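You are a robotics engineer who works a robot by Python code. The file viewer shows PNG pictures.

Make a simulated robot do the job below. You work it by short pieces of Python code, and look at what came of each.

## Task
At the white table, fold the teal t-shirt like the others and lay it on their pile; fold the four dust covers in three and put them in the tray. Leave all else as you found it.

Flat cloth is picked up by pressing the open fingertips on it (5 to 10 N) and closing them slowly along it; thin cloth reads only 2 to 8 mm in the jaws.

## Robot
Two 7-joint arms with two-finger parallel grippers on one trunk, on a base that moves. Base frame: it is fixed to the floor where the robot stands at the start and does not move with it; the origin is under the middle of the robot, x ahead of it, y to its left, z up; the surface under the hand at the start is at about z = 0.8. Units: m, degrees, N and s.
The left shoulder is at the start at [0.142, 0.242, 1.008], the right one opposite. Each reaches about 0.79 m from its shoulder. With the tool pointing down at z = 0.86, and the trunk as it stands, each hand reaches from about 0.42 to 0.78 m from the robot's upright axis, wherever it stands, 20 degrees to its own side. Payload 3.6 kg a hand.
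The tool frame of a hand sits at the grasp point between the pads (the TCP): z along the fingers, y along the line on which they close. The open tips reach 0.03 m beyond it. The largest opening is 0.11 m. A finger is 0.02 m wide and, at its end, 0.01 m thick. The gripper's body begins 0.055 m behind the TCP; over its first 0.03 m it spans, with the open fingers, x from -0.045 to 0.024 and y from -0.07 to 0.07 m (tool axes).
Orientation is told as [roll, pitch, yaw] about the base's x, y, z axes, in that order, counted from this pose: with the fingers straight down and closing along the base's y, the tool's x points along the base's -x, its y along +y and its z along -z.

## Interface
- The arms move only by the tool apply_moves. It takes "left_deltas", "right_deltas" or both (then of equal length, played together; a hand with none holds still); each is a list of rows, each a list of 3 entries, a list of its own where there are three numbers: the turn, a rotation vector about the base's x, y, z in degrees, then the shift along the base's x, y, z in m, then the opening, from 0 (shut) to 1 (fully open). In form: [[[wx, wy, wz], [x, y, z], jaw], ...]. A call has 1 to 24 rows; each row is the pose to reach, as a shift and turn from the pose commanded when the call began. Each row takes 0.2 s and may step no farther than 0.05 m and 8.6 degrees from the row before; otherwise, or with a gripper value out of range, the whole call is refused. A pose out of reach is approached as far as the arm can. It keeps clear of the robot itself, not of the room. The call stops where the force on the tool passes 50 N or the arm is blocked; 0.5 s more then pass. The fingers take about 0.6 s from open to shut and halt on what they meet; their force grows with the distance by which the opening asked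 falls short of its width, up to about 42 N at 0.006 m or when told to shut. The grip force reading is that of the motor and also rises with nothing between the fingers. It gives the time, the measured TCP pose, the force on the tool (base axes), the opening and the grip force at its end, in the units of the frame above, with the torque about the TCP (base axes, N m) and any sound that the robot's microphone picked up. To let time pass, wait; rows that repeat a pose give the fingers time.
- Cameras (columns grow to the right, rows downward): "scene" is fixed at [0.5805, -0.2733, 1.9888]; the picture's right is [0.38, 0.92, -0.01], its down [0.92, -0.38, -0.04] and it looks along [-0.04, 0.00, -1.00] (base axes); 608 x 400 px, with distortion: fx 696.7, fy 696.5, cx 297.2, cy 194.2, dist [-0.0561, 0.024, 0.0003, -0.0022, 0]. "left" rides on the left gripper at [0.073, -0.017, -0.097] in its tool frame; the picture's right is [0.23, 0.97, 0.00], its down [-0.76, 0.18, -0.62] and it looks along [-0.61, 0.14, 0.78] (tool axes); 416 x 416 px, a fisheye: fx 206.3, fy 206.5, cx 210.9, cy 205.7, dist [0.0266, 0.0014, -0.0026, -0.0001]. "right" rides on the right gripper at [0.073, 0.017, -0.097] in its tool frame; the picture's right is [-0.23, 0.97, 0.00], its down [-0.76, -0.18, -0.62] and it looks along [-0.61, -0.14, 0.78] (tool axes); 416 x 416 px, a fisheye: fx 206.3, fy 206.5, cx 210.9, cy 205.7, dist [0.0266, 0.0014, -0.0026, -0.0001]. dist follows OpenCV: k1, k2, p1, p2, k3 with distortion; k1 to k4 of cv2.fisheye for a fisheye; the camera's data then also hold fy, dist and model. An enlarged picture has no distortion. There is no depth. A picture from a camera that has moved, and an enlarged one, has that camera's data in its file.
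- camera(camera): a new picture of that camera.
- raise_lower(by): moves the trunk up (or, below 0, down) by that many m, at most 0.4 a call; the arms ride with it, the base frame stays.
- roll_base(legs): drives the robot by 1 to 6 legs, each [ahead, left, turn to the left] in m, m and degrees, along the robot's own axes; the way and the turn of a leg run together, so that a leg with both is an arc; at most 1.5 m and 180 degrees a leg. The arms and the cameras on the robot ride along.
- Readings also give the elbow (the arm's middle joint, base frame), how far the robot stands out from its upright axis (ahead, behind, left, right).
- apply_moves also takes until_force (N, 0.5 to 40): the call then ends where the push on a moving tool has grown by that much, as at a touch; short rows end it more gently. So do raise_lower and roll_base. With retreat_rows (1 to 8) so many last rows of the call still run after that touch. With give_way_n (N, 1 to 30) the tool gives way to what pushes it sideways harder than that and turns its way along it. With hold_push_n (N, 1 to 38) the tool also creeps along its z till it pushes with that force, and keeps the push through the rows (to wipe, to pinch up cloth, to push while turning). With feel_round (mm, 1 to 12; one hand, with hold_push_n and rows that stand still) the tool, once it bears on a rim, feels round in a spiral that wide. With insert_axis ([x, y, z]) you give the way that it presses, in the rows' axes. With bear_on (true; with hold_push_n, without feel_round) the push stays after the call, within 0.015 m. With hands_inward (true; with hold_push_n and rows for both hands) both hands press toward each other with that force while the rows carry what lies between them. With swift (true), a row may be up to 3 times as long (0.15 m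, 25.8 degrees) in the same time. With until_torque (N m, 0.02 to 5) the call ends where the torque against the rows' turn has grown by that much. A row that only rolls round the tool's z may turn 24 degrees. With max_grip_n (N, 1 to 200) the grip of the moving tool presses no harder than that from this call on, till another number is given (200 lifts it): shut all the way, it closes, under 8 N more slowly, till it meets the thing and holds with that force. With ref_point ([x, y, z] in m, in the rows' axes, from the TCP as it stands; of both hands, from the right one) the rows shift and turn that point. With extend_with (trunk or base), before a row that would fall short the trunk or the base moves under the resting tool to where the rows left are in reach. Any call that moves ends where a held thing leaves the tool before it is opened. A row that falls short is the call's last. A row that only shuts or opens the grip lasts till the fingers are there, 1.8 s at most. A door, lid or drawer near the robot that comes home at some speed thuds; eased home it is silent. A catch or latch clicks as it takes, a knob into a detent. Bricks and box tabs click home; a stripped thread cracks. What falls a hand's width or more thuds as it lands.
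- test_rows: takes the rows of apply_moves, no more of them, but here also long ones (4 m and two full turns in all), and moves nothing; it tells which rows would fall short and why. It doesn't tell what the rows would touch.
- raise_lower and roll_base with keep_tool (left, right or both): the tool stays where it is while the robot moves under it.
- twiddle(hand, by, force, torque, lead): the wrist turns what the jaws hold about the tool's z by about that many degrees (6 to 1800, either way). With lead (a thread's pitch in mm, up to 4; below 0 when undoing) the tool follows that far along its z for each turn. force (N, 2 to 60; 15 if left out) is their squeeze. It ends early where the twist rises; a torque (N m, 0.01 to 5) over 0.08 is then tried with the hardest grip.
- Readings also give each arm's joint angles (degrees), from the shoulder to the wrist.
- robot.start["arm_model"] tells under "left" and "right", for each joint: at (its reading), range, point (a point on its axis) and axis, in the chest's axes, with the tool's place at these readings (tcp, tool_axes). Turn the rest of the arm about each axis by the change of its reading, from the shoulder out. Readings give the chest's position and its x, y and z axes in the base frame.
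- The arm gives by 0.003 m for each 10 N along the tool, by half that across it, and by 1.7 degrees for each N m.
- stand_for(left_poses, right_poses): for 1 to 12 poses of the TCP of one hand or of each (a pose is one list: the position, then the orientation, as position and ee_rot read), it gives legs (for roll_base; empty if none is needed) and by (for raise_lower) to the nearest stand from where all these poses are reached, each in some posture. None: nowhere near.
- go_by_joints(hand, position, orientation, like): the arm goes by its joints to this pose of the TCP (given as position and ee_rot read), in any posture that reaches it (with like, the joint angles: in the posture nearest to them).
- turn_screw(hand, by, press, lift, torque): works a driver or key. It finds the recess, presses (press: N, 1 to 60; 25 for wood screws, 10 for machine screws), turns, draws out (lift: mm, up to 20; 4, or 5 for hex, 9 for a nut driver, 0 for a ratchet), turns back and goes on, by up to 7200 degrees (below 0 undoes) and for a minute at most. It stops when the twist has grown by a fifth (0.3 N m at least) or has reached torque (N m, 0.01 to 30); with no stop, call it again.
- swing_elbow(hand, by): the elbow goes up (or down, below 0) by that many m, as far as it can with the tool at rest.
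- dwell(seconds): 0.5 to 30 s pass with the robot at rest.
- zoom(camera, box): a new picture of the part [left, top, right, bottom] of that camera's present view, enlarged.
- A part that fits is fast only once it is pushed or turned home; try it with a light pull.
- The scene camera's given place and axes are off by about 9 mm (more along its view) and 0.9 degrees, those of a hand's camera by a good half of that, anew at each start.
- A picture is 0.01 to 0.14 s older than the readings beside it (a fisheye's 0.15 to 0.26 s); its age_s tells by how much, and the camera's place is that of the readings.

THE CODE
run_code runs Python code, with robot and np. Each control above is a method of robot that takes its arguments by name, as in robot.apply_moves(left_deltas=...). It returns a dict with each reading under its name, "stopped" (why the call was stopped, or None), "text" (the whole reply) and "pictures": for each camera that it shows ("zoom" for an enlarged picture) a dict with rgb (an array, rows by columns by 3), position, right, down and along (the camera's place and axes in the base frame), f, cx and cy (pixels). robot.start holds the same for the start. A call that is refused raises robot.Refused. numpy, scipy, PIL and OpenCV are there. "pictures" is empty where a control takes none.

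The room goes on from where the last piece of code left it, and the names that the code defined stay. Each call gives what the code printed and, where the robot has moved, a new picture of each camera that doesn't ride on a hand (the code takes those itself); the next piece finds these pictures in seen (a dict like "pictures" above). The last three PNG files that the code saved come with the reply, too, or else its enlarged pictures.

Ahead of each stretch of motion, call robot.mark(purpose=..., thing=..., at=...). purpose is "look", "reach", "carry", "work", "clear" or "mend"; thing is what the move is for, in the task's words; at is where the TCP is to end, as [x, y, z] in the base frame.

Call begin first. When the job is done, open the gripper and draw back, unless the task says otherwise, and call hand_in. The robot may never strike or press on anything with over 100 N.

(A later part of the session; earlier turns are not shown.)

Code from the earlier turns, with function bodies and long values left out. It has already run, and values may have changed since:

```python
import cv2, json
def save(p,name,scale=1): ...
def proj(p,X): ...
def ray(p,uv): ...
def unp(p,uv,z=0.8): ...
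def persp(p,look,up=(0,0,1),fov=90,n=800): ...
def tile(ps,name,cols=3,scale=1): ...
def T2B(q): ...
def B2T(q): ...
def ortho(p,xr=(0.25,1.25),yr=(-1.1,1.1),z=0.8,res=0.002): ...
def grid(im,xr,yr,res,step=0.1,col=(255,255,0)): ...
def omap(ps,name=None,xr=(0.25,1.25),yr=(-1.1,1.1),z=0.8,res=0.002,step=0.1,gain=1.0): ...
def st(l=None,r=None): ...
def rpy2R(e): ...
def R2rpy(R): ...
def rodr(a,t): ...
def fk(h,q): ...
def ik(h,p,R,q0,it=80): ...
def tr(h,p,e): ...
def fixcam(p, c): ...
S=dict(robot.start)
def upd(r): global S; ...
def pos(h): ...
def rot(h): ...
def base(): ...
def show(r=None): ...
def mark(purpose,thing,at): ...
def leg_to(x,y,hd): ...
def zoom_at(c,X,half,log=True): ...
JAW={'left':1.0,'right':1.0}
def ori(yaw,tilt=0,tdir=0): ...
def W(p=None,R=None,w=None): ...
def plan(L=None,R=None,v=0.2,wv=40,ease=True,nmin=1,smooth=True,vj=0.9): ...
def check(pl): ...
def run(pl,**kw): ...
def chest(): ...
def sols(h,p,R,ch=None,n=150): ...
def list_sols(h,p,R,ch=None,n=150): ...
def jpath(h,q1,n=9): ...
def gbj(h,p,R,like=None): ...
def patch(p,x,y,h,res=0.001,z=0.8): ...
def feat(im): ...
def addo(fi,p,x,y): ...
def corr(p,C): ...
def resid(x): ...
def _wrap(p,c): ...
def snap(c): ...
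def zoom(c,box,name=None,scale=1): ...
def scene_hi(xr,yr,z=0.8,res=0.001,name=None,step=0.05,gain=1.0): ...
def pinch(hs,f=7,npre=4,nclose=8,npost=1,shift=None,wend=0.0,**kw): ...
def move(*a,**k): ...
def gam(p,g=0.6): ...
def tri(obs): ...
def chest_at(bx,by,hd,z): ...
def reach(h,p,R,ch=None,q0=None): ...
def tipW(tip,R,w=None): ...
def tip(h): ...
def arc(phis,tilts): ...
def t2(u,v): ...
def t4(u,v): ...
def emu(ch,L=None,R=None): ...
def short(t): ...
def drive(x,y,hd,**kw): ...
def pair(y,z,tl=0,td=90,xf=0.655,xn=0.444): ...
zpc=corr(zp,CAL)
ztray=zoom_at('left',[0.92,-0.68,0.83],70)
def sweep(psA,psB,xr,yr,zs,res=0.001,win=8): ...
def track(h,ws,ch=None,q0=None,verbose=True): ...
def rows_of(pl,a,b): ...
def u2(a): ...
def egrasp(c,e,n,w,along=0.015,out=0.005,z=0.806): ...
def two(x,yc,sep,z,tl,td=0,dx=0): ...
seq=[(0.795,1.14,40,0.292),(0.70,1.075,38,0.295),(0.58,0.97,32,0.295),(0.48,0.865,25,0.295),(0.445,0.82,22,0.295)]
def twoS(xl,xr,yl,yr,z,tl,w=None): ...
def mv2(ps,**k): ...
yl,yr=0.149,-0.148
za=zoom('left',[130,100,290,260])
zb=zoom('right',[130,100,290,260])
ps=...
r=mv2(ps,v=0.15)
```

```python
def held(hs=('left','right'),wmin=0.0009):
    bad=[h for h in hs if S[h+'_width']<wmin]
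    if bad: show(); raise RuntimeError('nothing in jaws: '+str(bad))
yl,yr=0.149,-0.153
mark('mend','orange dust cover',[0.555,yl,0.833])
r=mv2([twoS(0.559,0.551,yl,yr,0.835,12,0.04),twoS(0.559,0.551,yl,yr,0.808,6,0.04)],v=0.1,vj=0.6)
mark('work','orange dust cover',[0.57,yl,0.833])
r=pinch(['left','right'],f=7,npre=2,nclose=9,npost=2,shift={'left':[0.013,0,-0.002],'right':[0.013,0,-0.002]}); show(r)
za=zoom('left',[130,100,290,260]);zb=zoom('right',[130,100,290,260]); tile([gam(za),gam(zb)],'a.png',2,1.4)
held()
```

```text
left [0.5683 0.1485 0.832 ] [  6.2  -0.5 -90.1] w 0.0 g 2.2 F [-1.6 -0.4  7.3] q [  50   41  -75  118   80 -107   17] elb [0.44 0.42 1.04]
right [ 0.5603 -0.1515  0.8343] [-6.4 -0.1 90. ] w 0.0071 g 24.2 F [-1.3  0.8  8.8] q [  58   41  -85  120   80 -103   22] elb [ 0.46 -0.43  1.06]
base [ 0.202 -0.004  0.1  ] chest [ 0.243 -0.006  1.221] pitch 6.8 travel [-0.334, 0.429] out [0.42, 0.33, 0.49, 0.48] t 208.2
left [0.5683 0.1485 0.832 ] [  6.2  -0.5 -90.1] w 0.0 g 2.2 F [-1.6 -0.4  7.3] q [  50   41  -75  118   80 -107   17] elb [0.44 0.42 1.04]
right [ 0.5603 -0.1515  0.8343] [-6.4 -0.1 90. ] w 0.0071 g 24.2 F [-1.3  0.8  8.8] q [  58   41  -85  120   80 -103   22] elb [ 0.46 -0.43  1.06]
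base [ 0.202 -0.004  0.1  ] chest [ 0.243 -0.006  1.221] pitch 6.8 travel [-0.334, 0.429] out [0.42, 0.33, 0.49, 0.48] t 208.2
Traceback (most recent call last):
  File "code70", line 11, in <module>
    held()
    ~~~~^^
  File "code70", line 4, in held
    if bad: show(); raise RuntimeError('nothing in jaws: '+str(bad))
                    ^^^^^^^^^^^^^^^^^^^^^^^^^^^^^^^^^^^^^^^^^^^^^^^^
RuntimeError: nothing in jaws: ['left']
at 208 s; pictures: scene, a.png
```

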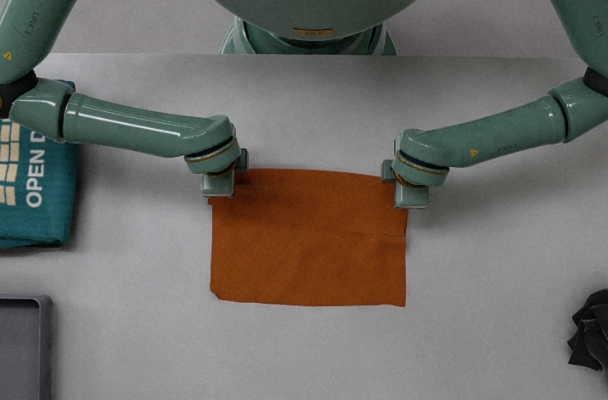

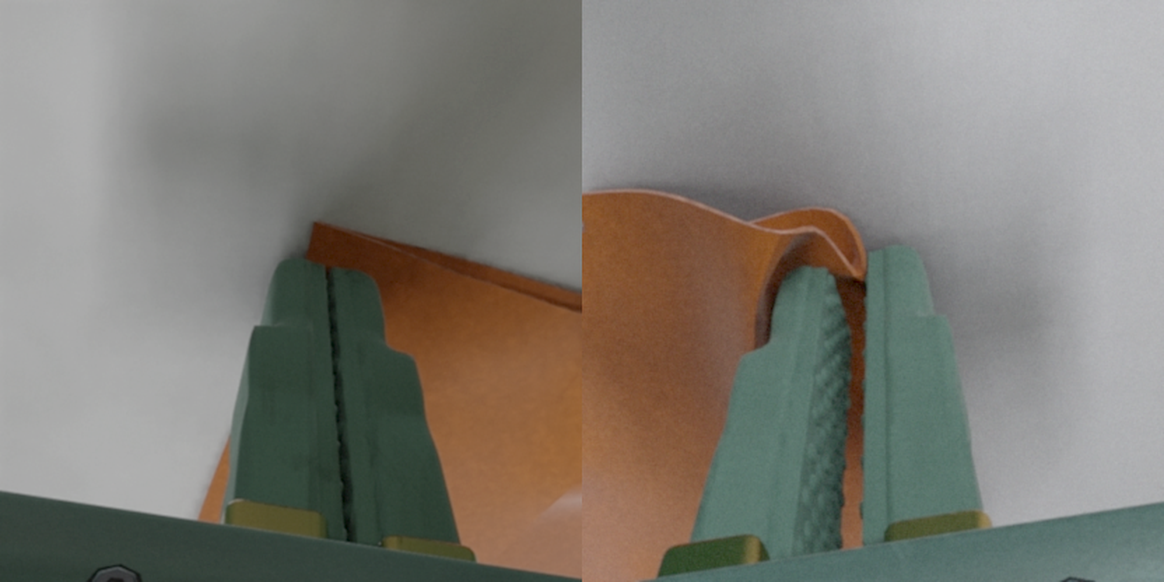

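```python
mark('mend','orange dust cover',[0.58,0.143,0.855])
r=move([tipW([0.572,0.147,0.812],ori(-90,4)),tipW([0.58,0.143,0.828],ori(-90),0.045)],None,v=0.1,vj=0.7)
a=snap('left'); za=zoom_at('left',[0.58,0.15,0.8],80)
A=omap([a,za],None,(0.5,0.7),(0.05,0.25),z=0.803,res=0.00035,step=0.025,gain=1.5)
tile([A,gam(za)],'a.png',2)
```

```text
at 210 s; pictures: scene, a.png
```

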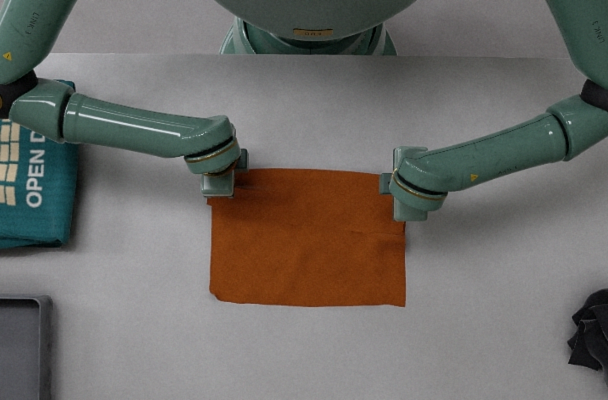

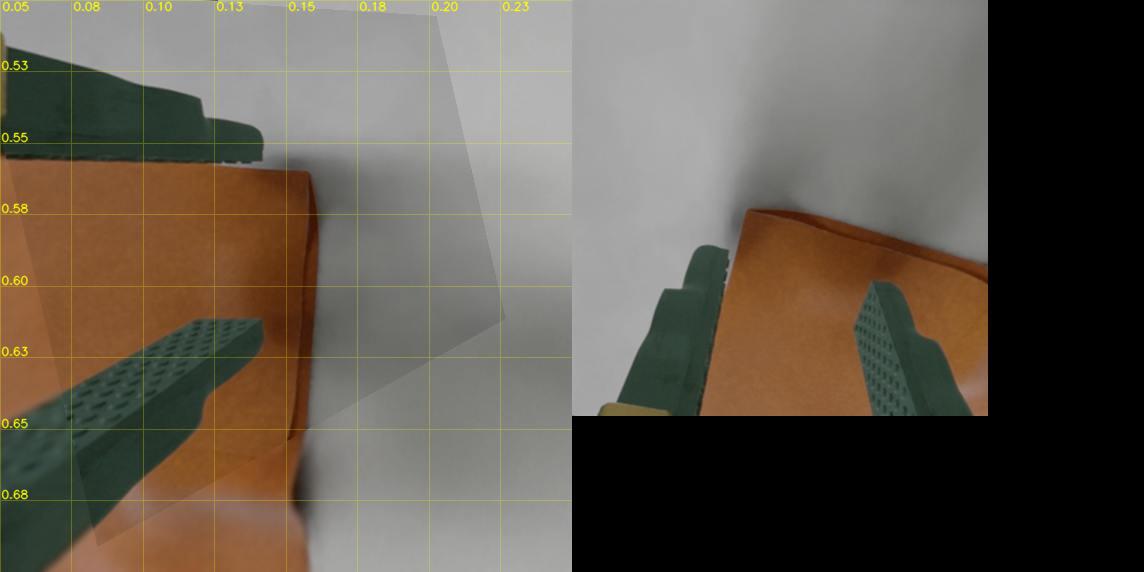

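```python
r=move([tipW([0.5775,0.141,0.806],ori(-90))],None,v=0.1)
mark('work','orange dust cover',[0.59,0.141,0.833])
r=pinch(['left'],f=7,npre=2,nclose=10,npost=2,shift={'left':[0.012,0,0]}); show(r)
za=zoom('left',[130,100,290,260]);zb=zoom('right',[130,100,290,260]); tile([gam(za),gam(zb)],'a.png',2,1.4)
held()
```

```text
left [0.589  0.1403 0.8334] [  0.2   0.1 -89.7] w 0.0034 g 12.8 F [-0.7 -0.7  5.6] q [  54   37  -75  110   89 -109   14] elb [0.46 0.4  1.04]
right [ 0.5605 -0.1516  0.8344] [-6.4 -0.2 90. ] w 0.0071 g 23.6 F [-0.6  0.6  8.4] q [  58   41  -85  120   80 -102   22] elb [ 0.46 -0.43  1.06]
base [ 0.202 -0.004  0.1  ] chest [ 0.243 -0.006  1.221] pitch 6.8 travel [-0.334, 0.429] out [0.45, 0.33, 0.47, 0.48] t 213.7
at 214 s; pictures: scene, a.png
```

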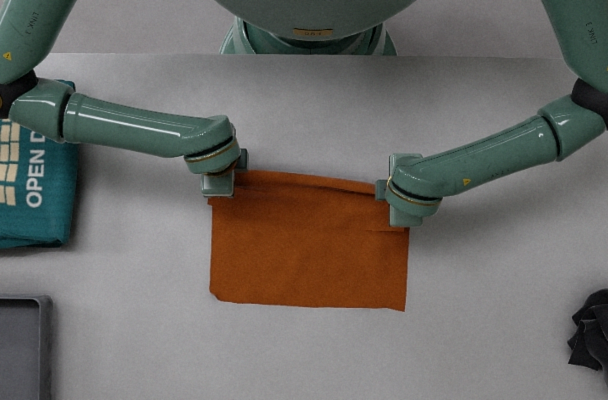

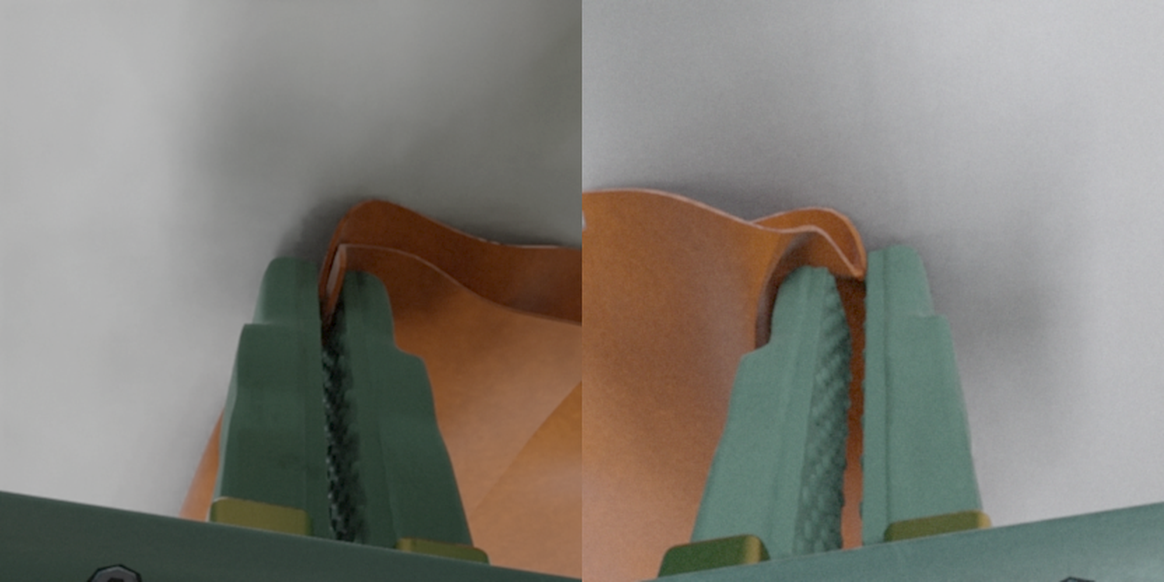

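```python
def bearing(p,uvs):
    d=B2T(ray(p,uvs)); return B2T(p['position'])[:2],np.degrees(np.arctan2(d[:,1],d[:,0])),np.degrees(np.arcsin(d[:,2]))
def cross2(c1,a1,c2,a2):
    t=np.linalg.solve(np.c_[u2(a1)[:2],-u2(a2)[:2]],c2-c1); return c1+t[0]*u2(a1)[:2]
b1=bearing(zpc,[(70,402),(165,335)]); b2=bearing(ztray,[(240,328),(410,370)]); b3=bearing(ztray,[(325,72),(410,55)])
print(b1,b2,b3); print(cross2(b1[0],b1[1].mean(),b2[0],b2[1].mean()))
z9=zoom('left',[0,150,120,330]); z8=zoom('right',[0,100,150,330]); tile([gam(z9),gam(z8),zpc,ztray],'a.png',2,1.3)
```

```text
(array([ 0.5123097 , -0.48127648]), array([-73.3301373 , -72.97458618]), array([-14.65443544, -31.81966778])) (array([ 0.72869846, -0.20344501]), array([-93.39956965, -91.69175225]), array([-30.50138906,  -7.84593772])) (array([ 0.72869846, -0.20344501]), array([-67.23914755, -66.90748401]), array([-30.1897032 , -23.26969311]))
[ 0.69022546 -1.068796  ]
at 214 s; pictures: a.png
```

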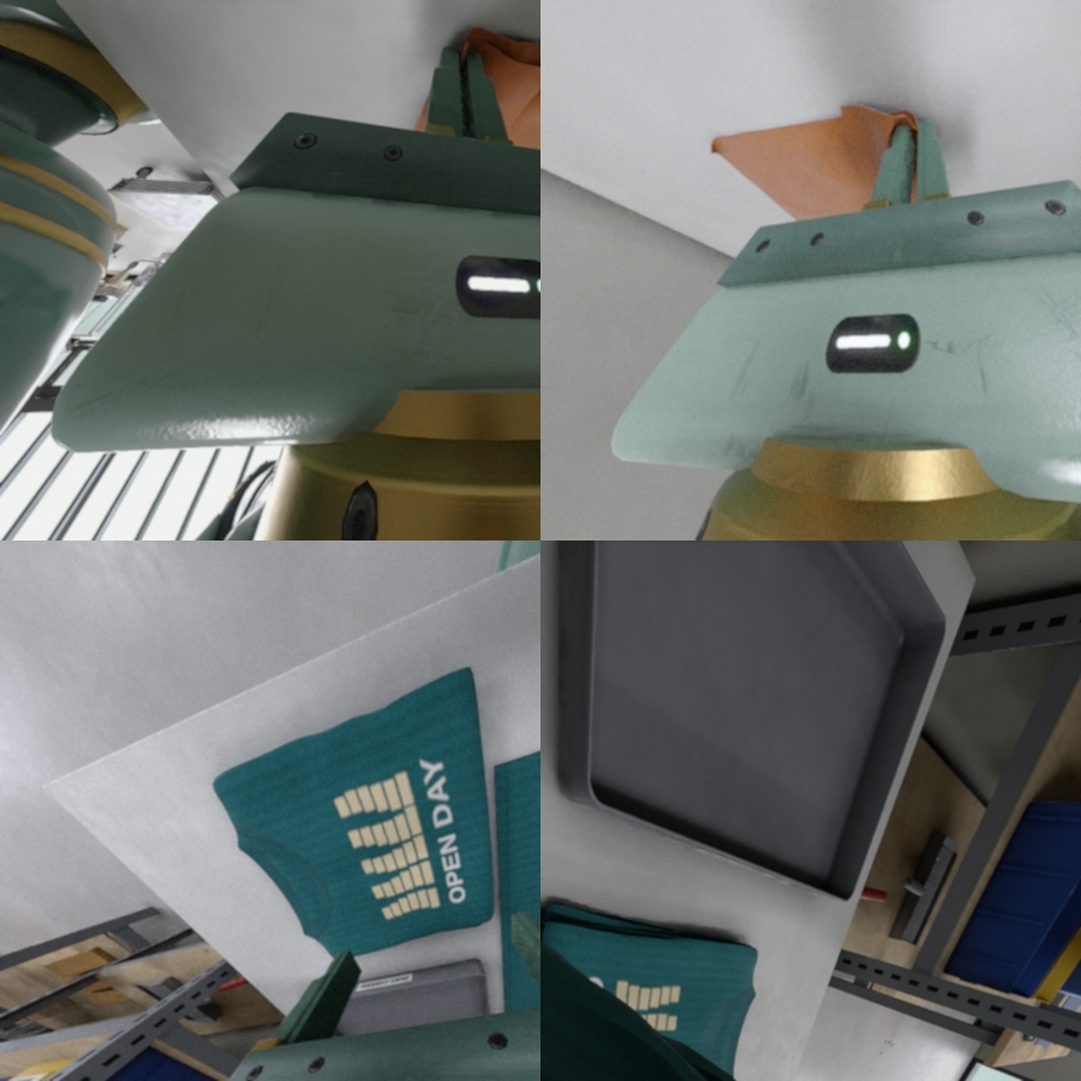

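```python
def two2(x,z,tl,yc,sep,dxl=0,dzl=0,w=None):
    td=0 if tl>=0 else 180
    return tipW([x+dxl,yc+sep/2,z+dzl],ori(-90,abs(tl),td),w),tipW([x,yc-sep/2,z],ori(90,abs(tl),td),w)
mark('carry','orange dust cover',[0.91,-0.50,1.17])
sep=0.291
r=mv2([two2(0.585,0.88,5,-0.006,sep,0.015,-0.005),two2(0.72,1.05,20,-0.03,sep,0,-0.012),two2(0.90,1.15,35,-0.07,sep,0,-0.012)],v=0.22); held()
r=drive(0.208,-0.58,-2); show(r)
a=snap('left');b=snap('right')
tile([gam(a),gam(b),gam(zoom('left',[40,40,260,260])),gam(zoom('right',[156,40,376,260]))],'a.png',2,1.4)
```

```text
left [ 0.8914 -0.5196  1.1594] [ 34.8   0.3 -92.6] w 0.0028 g 10.4 F [ 0.4 -0.   0.1] q [  93    8  -60   62   80 -107  -13] elb [ 0.59 -0.32  1.21]
right [ 0.878  -0.8126  1.1706] [-34.7   0.2  87.4] w 0.0028 g 4.7 F [ 0.3 -0.5 -0.6] q [  93   27  -61   71   88 -105  -21] elb [ 0.54 -0.95  1.21]
base [ 0.206 -0.569 -2.5  ] chest [ 0.248 -0.573  1.221] pitch 6.8 travel [-0.334, 0.429] out [0.71, 0.33, 0.34, 0.44] t 220.8
at 221 s; pictures: scene, a.png
```

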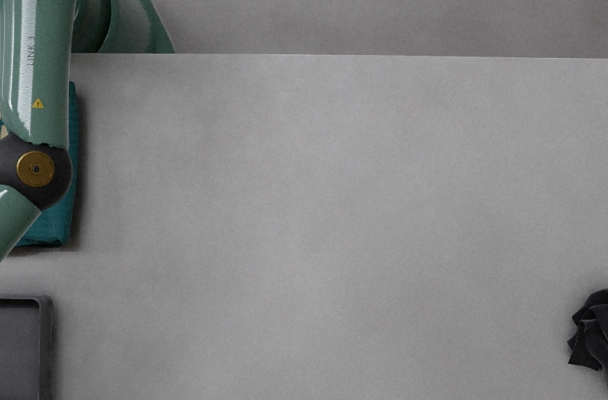

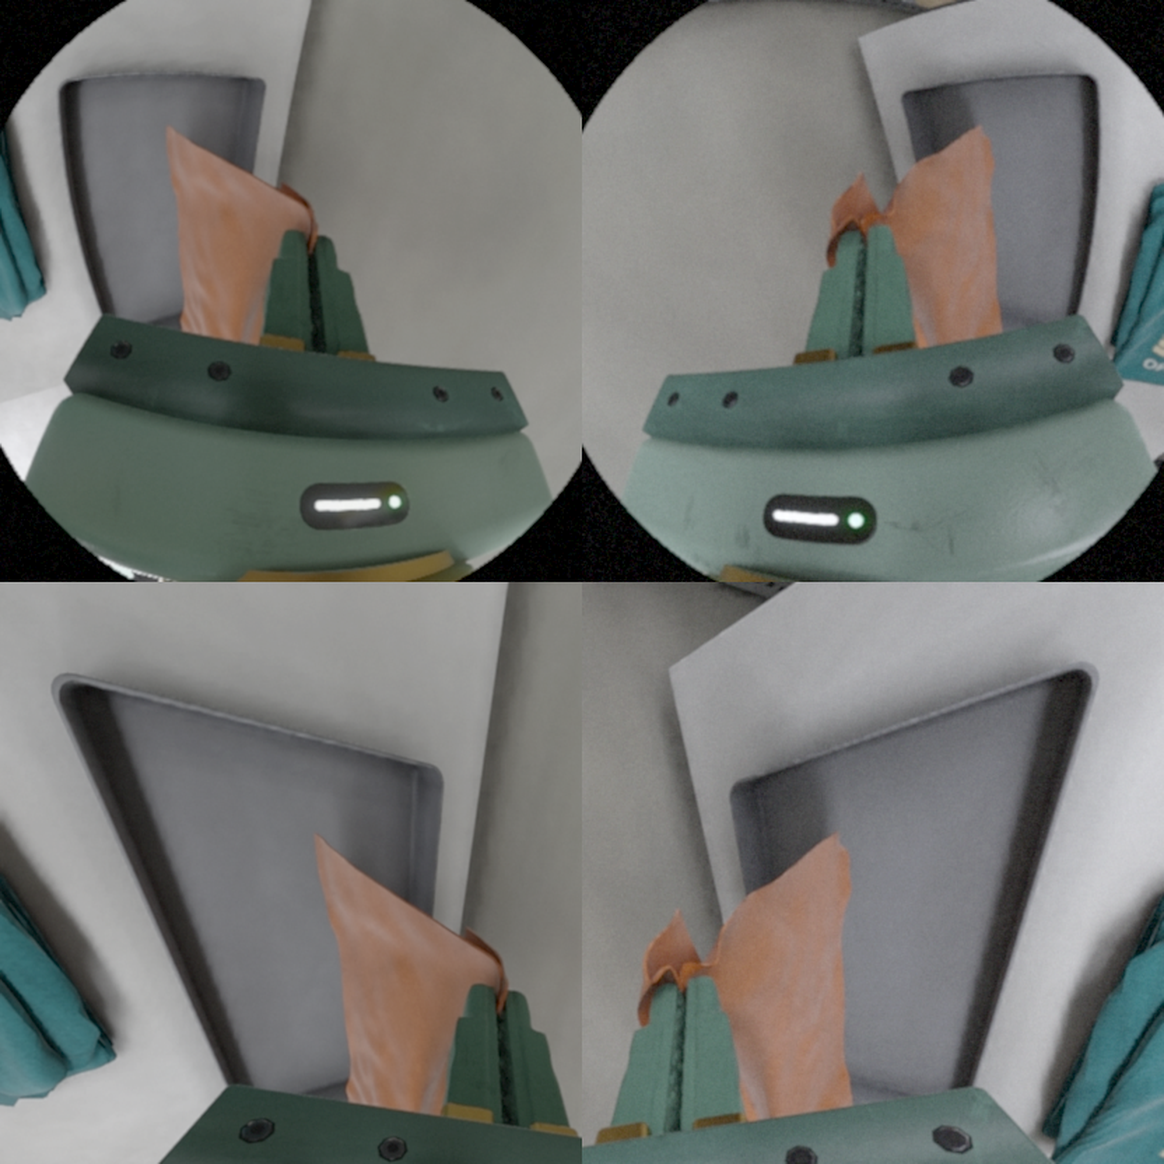

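```python
zl=zoom('left',[150,100,270,220]); zr=zoom('right',[150,100,270,220])
tile([gam(zl),gam(zr)],'a.png',2,1.5)
ims=[omap([p],None,(0.72,1.1),(-0.95,-0.38),z=0.857,res=0.001,step=0.05,gain=1.2) for p in (a,b)]
tile(ims,'b.png',2)
def on_plane_y(p,uv,y):
    d=B2T(ray(p,uv))[0]; c=B2T(p['position']); return np.round(c+d*(y-c[1])/d[1],3)
def on_plane_x(p,uv,x):
    d=B2T(ray(p,uv))[0]; c=B2T(p['position']); return np.round(c+d*(x-c[0])/d[0],3)
print(tip('left'),tip('right'))
print(on_plane_y(a,(168/1.4,127/1.4),-0.503),on_plane_y(b,((980-582)/1.4,126/1.4),-0.829),on_plane_y(b,((862-582)/1.4,174/1.4),-0.829),on_plane_y(a,(282/1.4,184/1.4),-0.503))
```

```text
[ 0.90854909 -0.52026518  1.13476586] [ 0.89505854 -0.81343944  1.14593583]
[ 0.891 -0.503  0.899] [ 0.907 -0.829  0.914] [ 0.948 -0.829  1.077] [ 0.919 -0.503  1.089]
at 221 s; pictures: a.png, b.png
```

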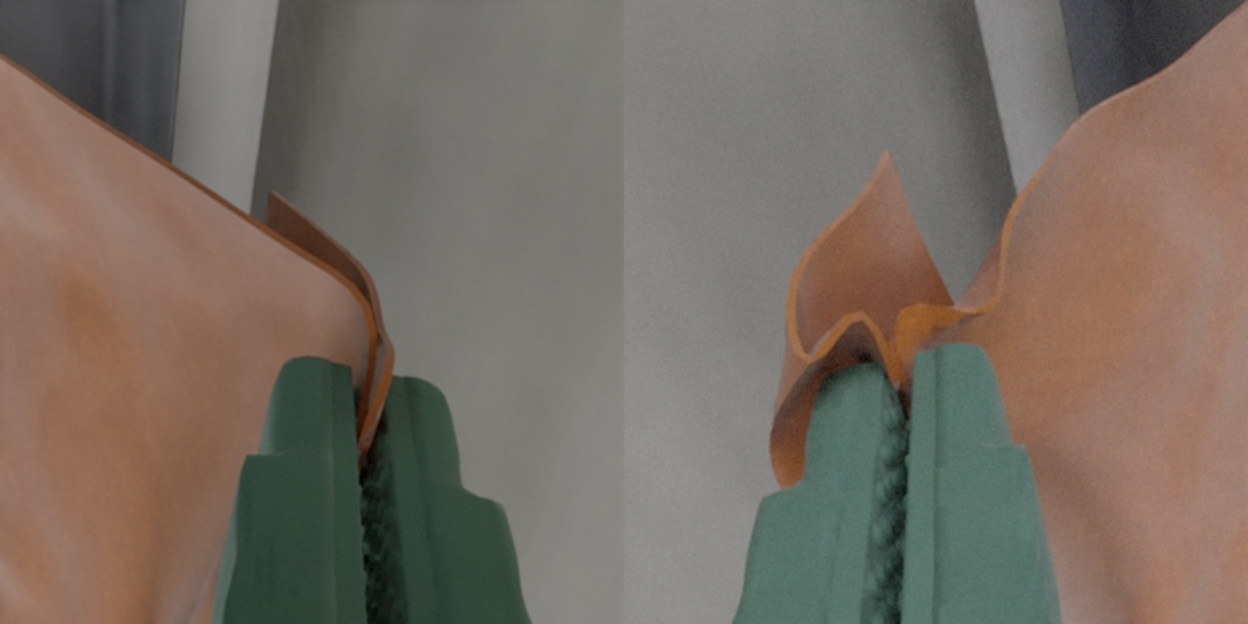

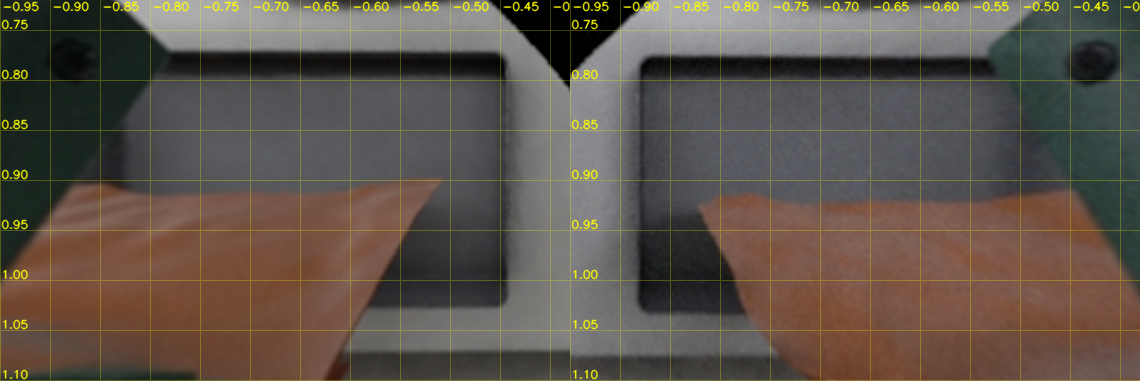

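```python
yc=-0.664
seq=[two2(0.87,0.99,28,yc,sep,0,-0.005),two2(0.79,0.913,12,yc,sep,0,-0.005),two2(0.84,0.897,10,yc,sep,-0.003,-0.004),two2(0.882,0.857,10,yc,sep,-0.006,-0.002),two2(0.902,0.822,10,yc,sep,-0.008,0),two2(0.94,0.822,20,yc,sep)]
ch=chest_at(*base(),1.125)
print(short(emu(ch,[p[0] for p in seq],[p[1] for p in seq])))
mark('carry','orange dust cover',[0.895,-0.52,0.85])
r=mv2([two2(0.94,1.145,42,yc,sep,0,-0.006)],v=0.15)
r=upd(robot.raise_lower(by=-0.096)); show(r)
r=mv2(seq[:-1],v=0.15); show(r)
a=snap('left');b=snap('right')
tile([gam(a),gam(b),gam(zoom('left',[90,70,270,250])),gam(zoom('right',[146,70,326,250]))],'a.png',2,1.4)
```

```text
ok
left [ 0.9186 -0.5177  1.0672] [ 41.9   0.1 -90.1] w 0.0028 g 9.8 F [0. 0. 0.] q [  88    6  -46   70   64 -114  -11] elb [ 0.62 -0.34  1.07]
right [ 0.9184 -0.8091  1.0738] [-42.3   0.1  90. ] w 0.0028 g 5.1 F [ 0.6 -0.5  0. ] q [  89   25  -48   76   74 -103  -27] elb [ 0.57 -0.94  1.07]
base [ 0.206 -0.569 -2.5  ] chest [ 0.279 -0.574  1.126] pitch 11.9 travel [-0.238, 0.525] out [0.75, 0.33, 0.33, 0.43] t 224.1
left [ 0.8897 -0.5179  0.85  ] [ 10.2  -0.2 -89.7] w 0.0028 g 10.3 F [-0.   0.1  0.8] q [  80   -1  -48   41   73 -108  -22] elb [ 0.6  -0.38  1.02]
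right [ 0.8989 -0.8098  0.8502] [-9.8 -0.1 89.9] w 0.0028 g 5.7 F [ 0.4 -0.1  0.4] q [  82   13  -54   41   83 -103  -40] elb [ 0.58 -0.88  1.03]
base [ 0.206 -0.569 -2.5  ] chest [ 0.281 -0.574  1.125] pitch 12.1 travel [-0.238, 0.525] out [0.75, 0.33, 0.31, 0.36] t 228.2
at 228 s; pictures: scene, a.png
```

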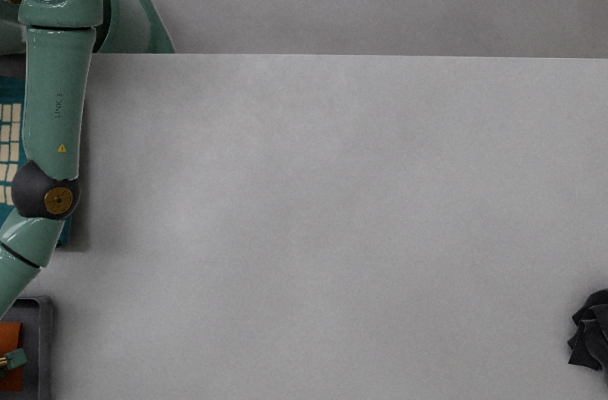

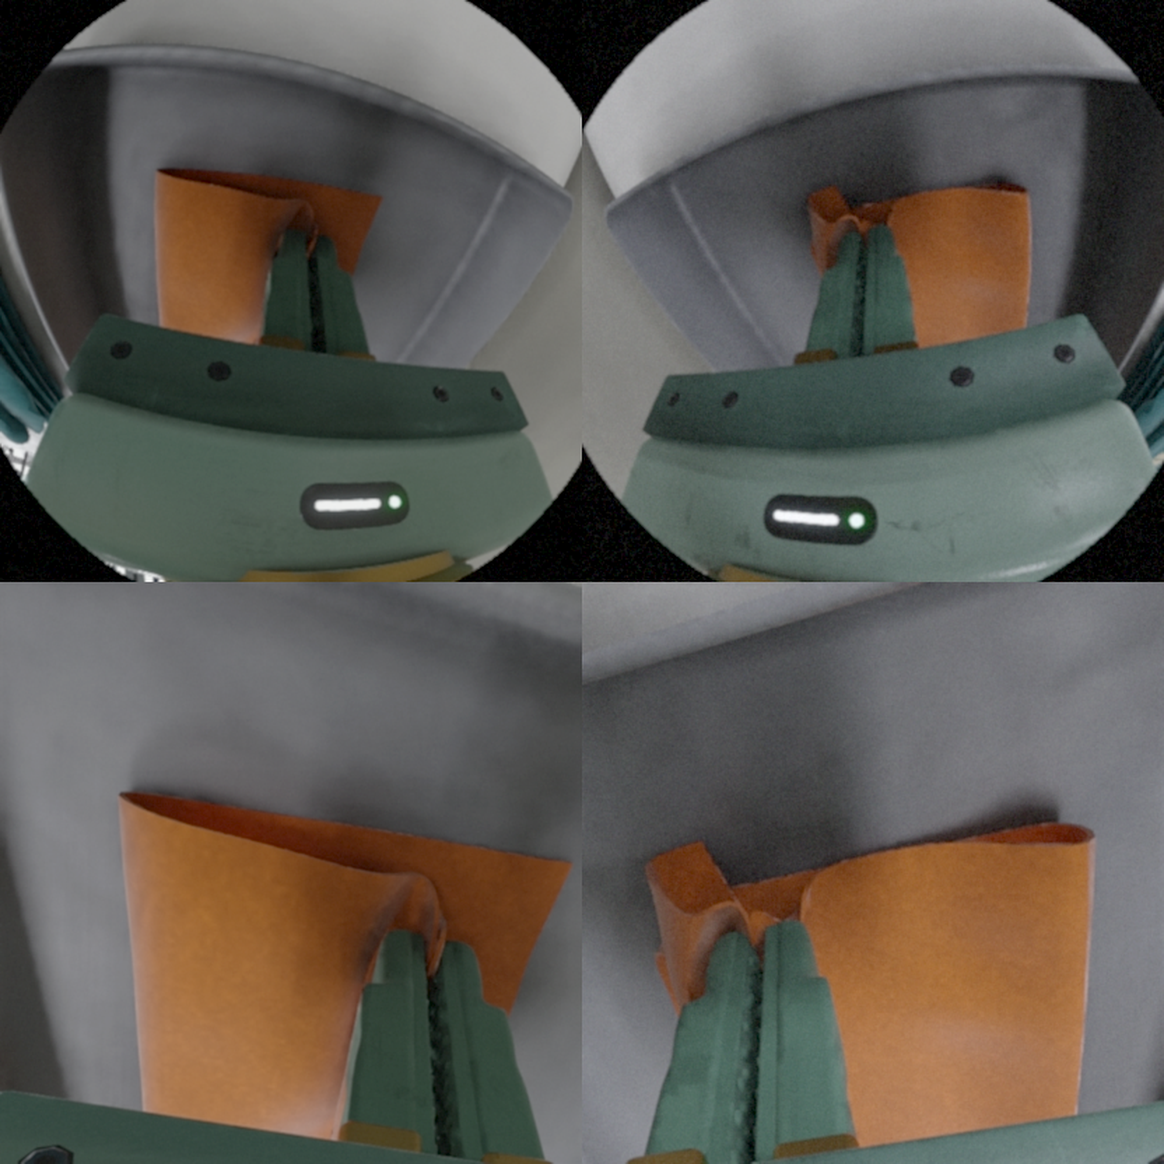

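```python
zl=zoom('left',[90,70,300,280]); zr=zoom('right',[116,70,326,280])
A=omap([a,zl],None,(0.76,1.0),(-0.62,-0.44),z=0.808,res=0.0004,step=0.025,gain=1.5); B=omap([b,zr],None,(0.76,1.0),(-0.89,-0.71),z=0.808,res=0.0004,step=0.025,gain=1.5)
tile([B,A,gam(zoom('right',[150,110,250,210]))],'a.png',3)
```

```text
at 228 s; pictures: a.png
```

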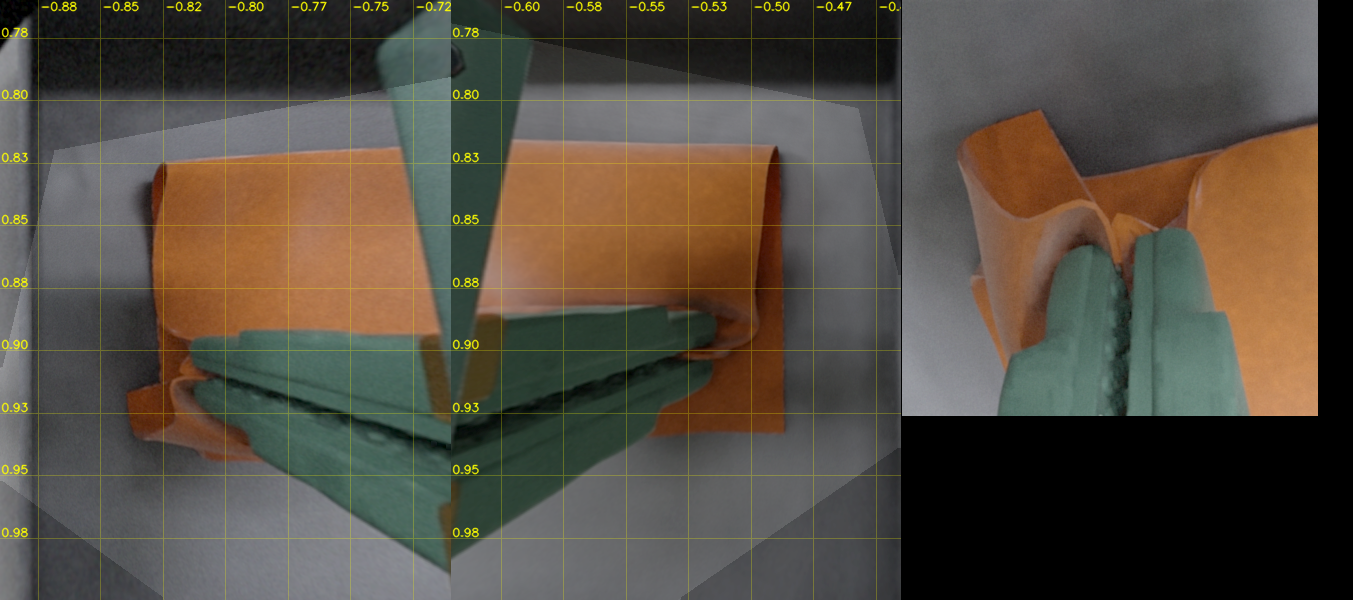

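```python
mark('clear','orange dust cover',[0.84,-0.52,1.0])
seq=[two2(0.905,0.823,11,yc,sep,-0.006,0,0.016),two2(0.932,0.823,17,yc,sep,0.002,0),two2(0.93,0.87,18,yc,sep,0,0,0.03),two2(0.86,0.98,10,yc,sep,0,0,0.08)]
r=mv2(seq,v=0.13,vj=0.5); show(r)
a=snap('left');b=snap('right')
zl=zoom_at('left',[0.88,-0.56,0.81],70); zr=zoom_at('right',[0.88,-0.77,0.81],70)
A=omap([a,zl],None,(0.76,1.04),(-0.9,-0.43),z=0.812,res=0.0007,step=0.05,gain=1.5); B=omap([b,zr],None,(0.76,1.04),(-0.9,-0.43),z=0.812,res=0.0007,step=0.05,gain=1.5)
tile([B,A,gam(zr),gam(zl)],'a.png',2)
```

```text
left [ 0.8546 -0.519   1.0088] [ 10.3   0.2 -90.3] w 0.08 g 0.0 F [ 0.1 -0.1 -0.2] q [  89    2  -45   60  103 -146    9] elb [ 0.62 -0.35  1.07]
right [ 0.8546 -0.8092  1.0087] [-10.1   0.1  90. ] w 0.0797 g 0.0 F [ 0.3 -0.1  0.3] q [  91   22  -52   65  110 -136  -10] elb [ 0.58 -0.93  1.08]
base [ 0.206 -0.569 -2.5  ] chest [ 0.281 -0.574  1.125] pitch 12.1 travel [-0.238, 0.525] out [0.71, 0.33, 0.31, 0.42] t 230.9
at 231 s; pictures: scene, a.png
```

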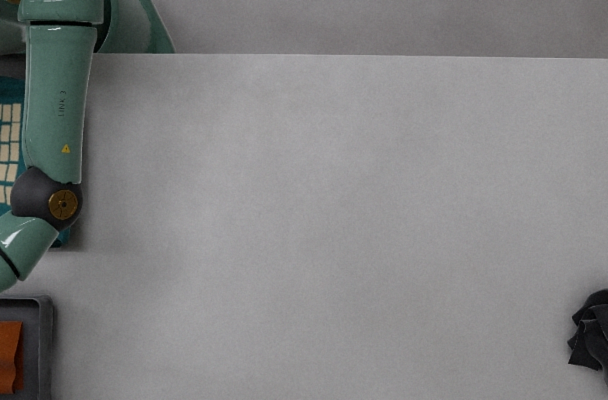

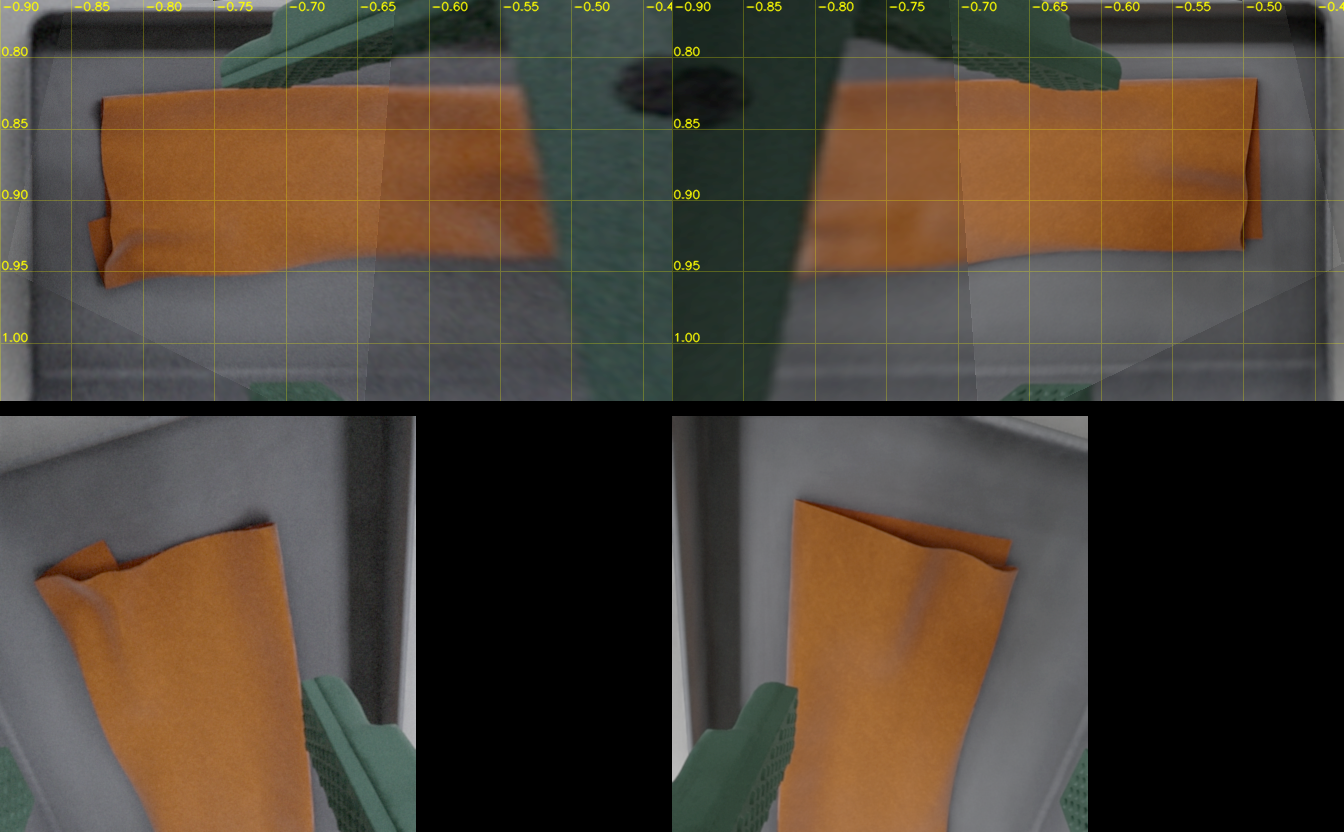

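```python
mark('mend','orange dust cover',[0.925,-0.84,0.87])
r=move(None,[tipW([0.935,-0.84,0.845],ori(90,17),0.0)],v=0.15); show(r)
b=snap('right'); zr=zoom('right',[120,70,320,270])
B=omap([b,zr],None,(0.8,1.0),(-0.89,-0.71),z=0.807,res=0.0003,step=0.025,gain=1.5)
tile([B,gam(zr)],'a.png',2)
```

```text
left [ 0.8549 -0.519   1.0084] [ 10.    0.1 -90.3] w 0.08 g 0.0 F [ 0.   0.  -0.2] q [  89    2  -45   60  103 -145    9] elb [ 0.62 -0.35  1.07]
right [ 0.9259 -0.8401  0.8738] [-16.8   0.2  90. ] w 0.0 g 32.8 F [ 0.5 -0.4  0. ] q [ 84  14 -50  39  76 -96 -47] elb [ 0.58 -0.88  1.04]
base [ 0.206 -0.569 -2.5  ] chest [ 0.281 -0.574  1.125] pitch 12.1 travel [-0.238, 0.525] out [0.77, 0.33, 0.31, 0.37] t 232.9
at 233 s; pictures: scene, a.png
```

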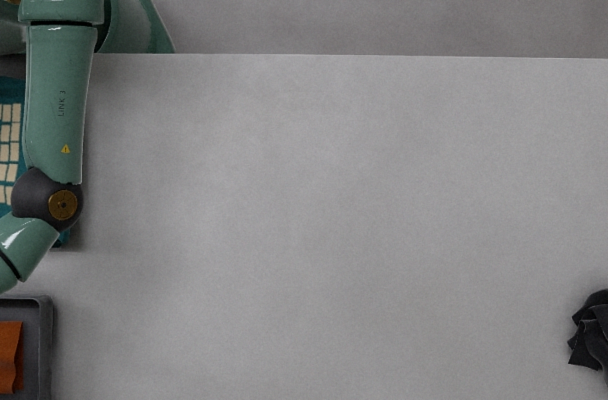

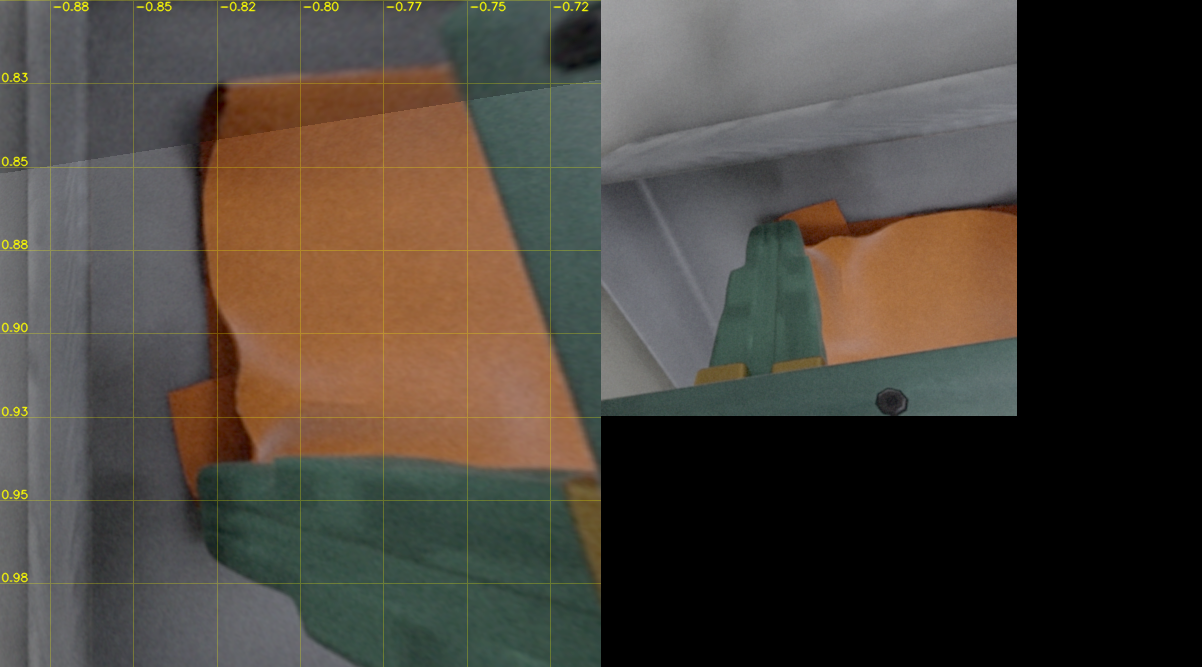

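```python
def slide(h,d,f=3,npre=3,n=8,**kw):
    d=T2B(d); rows=[[[0,0,0],[0,0,0],JAW[h]]]*npre+[[[0,0,0],[float(x) for x in d*(i+1)/n],JAW[h]] for i in range(n)]
    return upd(robot.apply_moves(**{h+'_deltas':rows},hold_push_n=f,**kw))
mark('mend','orange dust cover',[0.87,-0.84,0.836])
r=move(None,[tipW([0.932,-0.840,0.813],ori(90,17))],v=0.08)
r=slide('right',[-0.055,0,0],f=3); show(r)
mark('clear','orange dust cover',[0.85,-0.81,1.01])
r=move(None,[tipW([0.876,-0.843,0.86],ori(90,15)),tipW([0.86,-0.80,0.98],ori(90,10),0.08)],v=0.15)
b=snap('right'); zr=zoom_at('right',[0.88,-0.77,0.81],70)
B=omap([b,zr],None,(0.76,1.04),(-0.9,-0.43),z=0.812,res=0.0007,step=0.05,gain=1.5)
tile([B,gam(zr)],'a.png',2)
```

```text
left [ 0.8546 -0.5186  1.0089] [ 10.    0.1 -90.3] w 0.08 g 0.0 F [ 0.1  0.  -0.2] q [  90    2  -45   60  103 -145    9] elb [ 0.62 -0.35  1.07]
right [ 0.8722 -0.8395  0.8365] [-17.5  -0.3  89.9] w 0.0 g 32.2 F [ 2.4 -0.3  9.1] q [  71   25  -49   66   78 -100  -34] elb [ 0.54 -0.94  0.99]
base [ 0.206 -0.569 -2.5  ] chest [ 0.28  -0.574  1.125] pitch 12.0 travel [-0.238, 0.525] out [0.72, 0.33, 0.31, 0.43] t 236.9
at 239 s; pictures: scene, a.png
```

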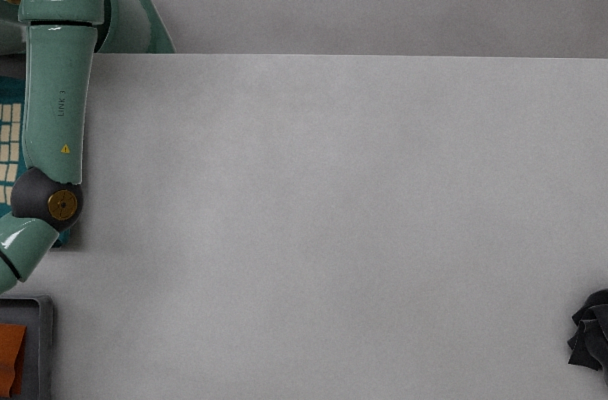

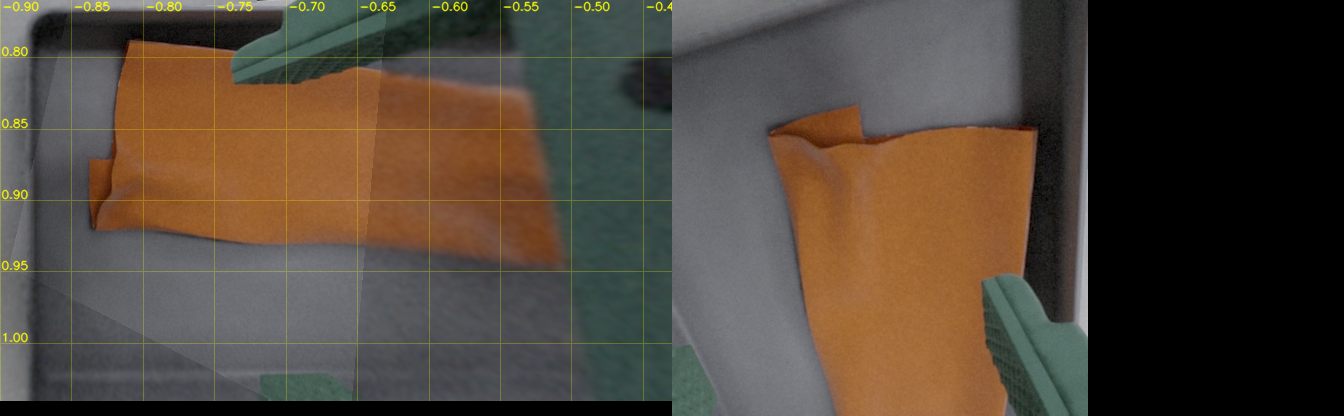

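```python
pf=np.array([0.883,-0.837,0]); pn=np.array([0.810,-0.801,0]); d=pf-pn; Ld=np.linalg.norm(d); d/=Ld; yaw=np.degrees(np.arctan2(-d[1],-d[0]))-90; c=(pf+pn)/2; print(Ld,yaw,c)
mark('mend','orange dust cover',c+[0,0,0.838])
r=move(None,[tipW(c+[0,0,0.88],ori(yaw),Ld-0.01),tipW(c+[0,0,0.835],ori(yaw))],v=0.15); show(r)
b=snap('right'); zr=zoom('right',[100,50,320,270])
B=omap([b,zr],None,(0.76,0.96),(-0.89,-0.71),z=0.806,res=0.0003,step=0.025,gain=1.5)
def draw_fingers(im,h,xr,yr,res,c=None,yaw=None,w=None):
    im=im.copy(); R=rot(h) if yaw is None else ori(yaw); c=tip(h) if c is None else np.array(c); w=S[h+'_width'] if w is None else w
    for s in(-1,1):
        q=np.array([c+R[:,0]*a_+R[:,1]*s*(w/2+b_) for a_,b_ in((-.01,0),(.01,0),(.01,.01),(-.01,.01))])
        cv2.polylines(im,[np.round(np.c_[(q[:,1]-yr[0])/res,(q[:,0]-xr[0])/res]).astype(np.int32)],True,(255,255,255),1)
    return im
tile([draw_fingers(B,'right',(0.76,0.96),(-0.89,-0.71),0.0003),gam(zr)],'a.png',2)
```

```text
0.08139410298049846 63.749757630311166 [ 0.8465 -0.819   0.    ]
left [ 0.8552 -0.5191  1.0088] [ 10.    0.1 -90.3] w 0.08 g 0.0 F [ 0.2  0.3 -0.3] q [  90    2  -45   60  103 -145    9] elb [ 0.62 -0.35  1.07]
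right [ 0.8472 -0.8194  0.8638] [ 0.1  0.  63.7] w 0.0716 g 0.0 F [ 0.2 -0.  -0.1] q [  81   20  -56   54  100 -122    2] elb [ 0.57 -0.91  1.03]
base [ 0.206 -0.569 -2.5  ] chest [ 0.281 -0.574  1.125] pitch 12.1 travel [-0.238, 0.525] out [0.71, 0.33, 0.31, 0.4] t 240.7
at 241 s; pictures: scene, a.png
```

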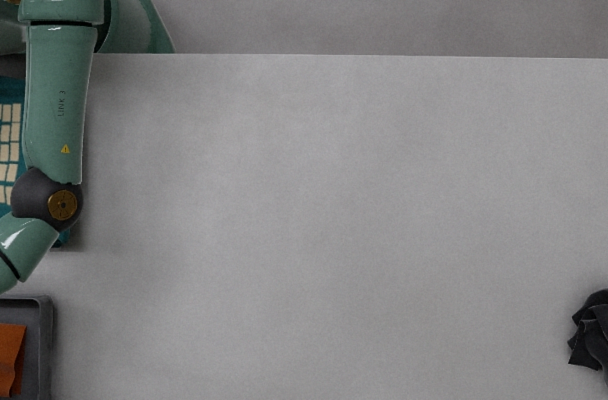

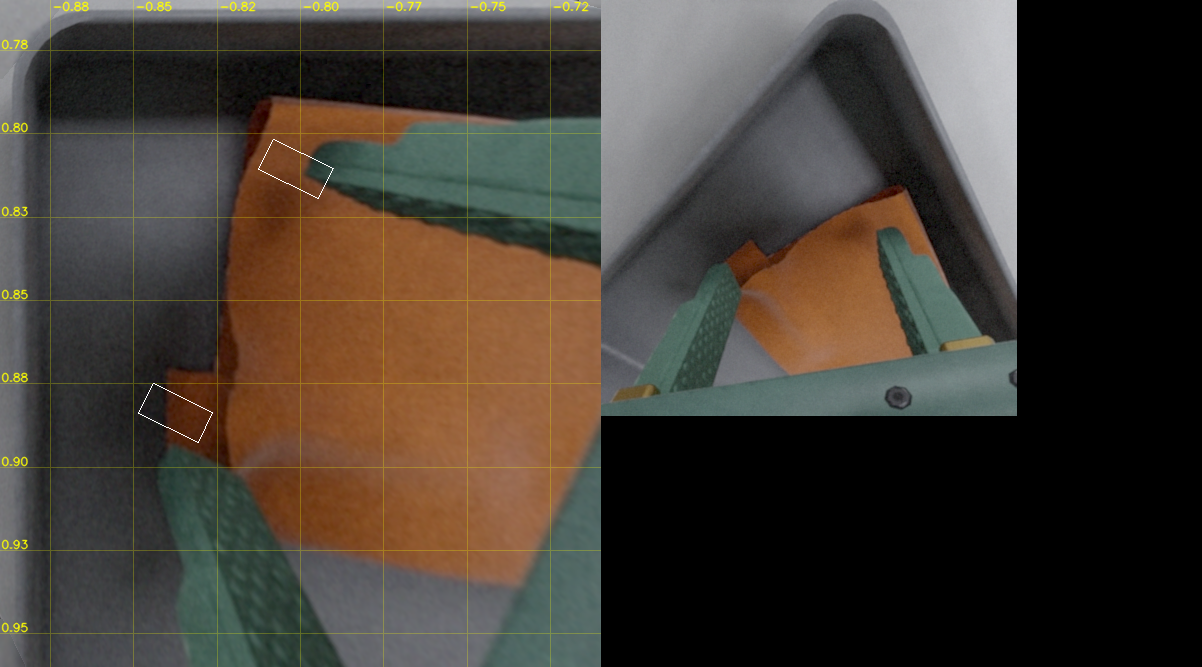

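```python
c2=c+[0,-0.002,0]
r=move(None,[tipW(c2+[0,0,0.812],ori(yaw,0.8,155))],v=0.08)
r=pinch(['right'],f=9,npre=3,nclose=8,npost=0,wend=0.026,shift={'right':d*0.0225}); show(r)
mark('clear','orange dust cover',[0.85,-0.81,1.01])
r=move(None,[tipW(tip('right')+[0,0,0.05],ori(yaw)),tipW([0.86,-0.80,0.98],ori(90,10),0.1)],v=0.15)
b=snap('right'); zr=zoom_at('right',[0.88,-0.77,0.81],70); a=snap('left'); zl=zoom_at('left',[0.88,-0.56,0.81],70)
B=omap([b,zr],None,(0.76,1.04),(-0.9,-0.43),z=0.812,res=0.0007,step=0.05,gain=1.5); A=omap([a,zl],None,(0.76,1.04),(-0.9,-0.43),z=0.812,res=0.0007,step=0.05,gain=1.5)
tile([B,A,gam(zr),gam(zl)],'a.png',2)
```

```text
left [ 0.854  -0.5187  1.0097] [ 10.    0.1 -90.3] w 0.08 g 0.1 F [-0.1  0.1 -0.1] q [  90    2  -45   60  103 -145    9] elb [ 0.62 -0.35  1.07]
right [ 0.8655 -0.8302  0.836 ] [ 0.8 -0.4 63.9] w 0.0239 g 1.1 F [-1.9  0.2 10. ] q [  82   14  -55   38   93 -113  -12] elb [ 0.58 -0.88  1.03]
base [ 0.206 -0.569 -2.5  ] chest [ 0.279 -0.573  1.125] pitch 12.0 travel [-0.238, 0.525] out [0.73, 0.33, 0.31, 0.37] t 244.0
at 246 s; pictures: scene, a.png
```

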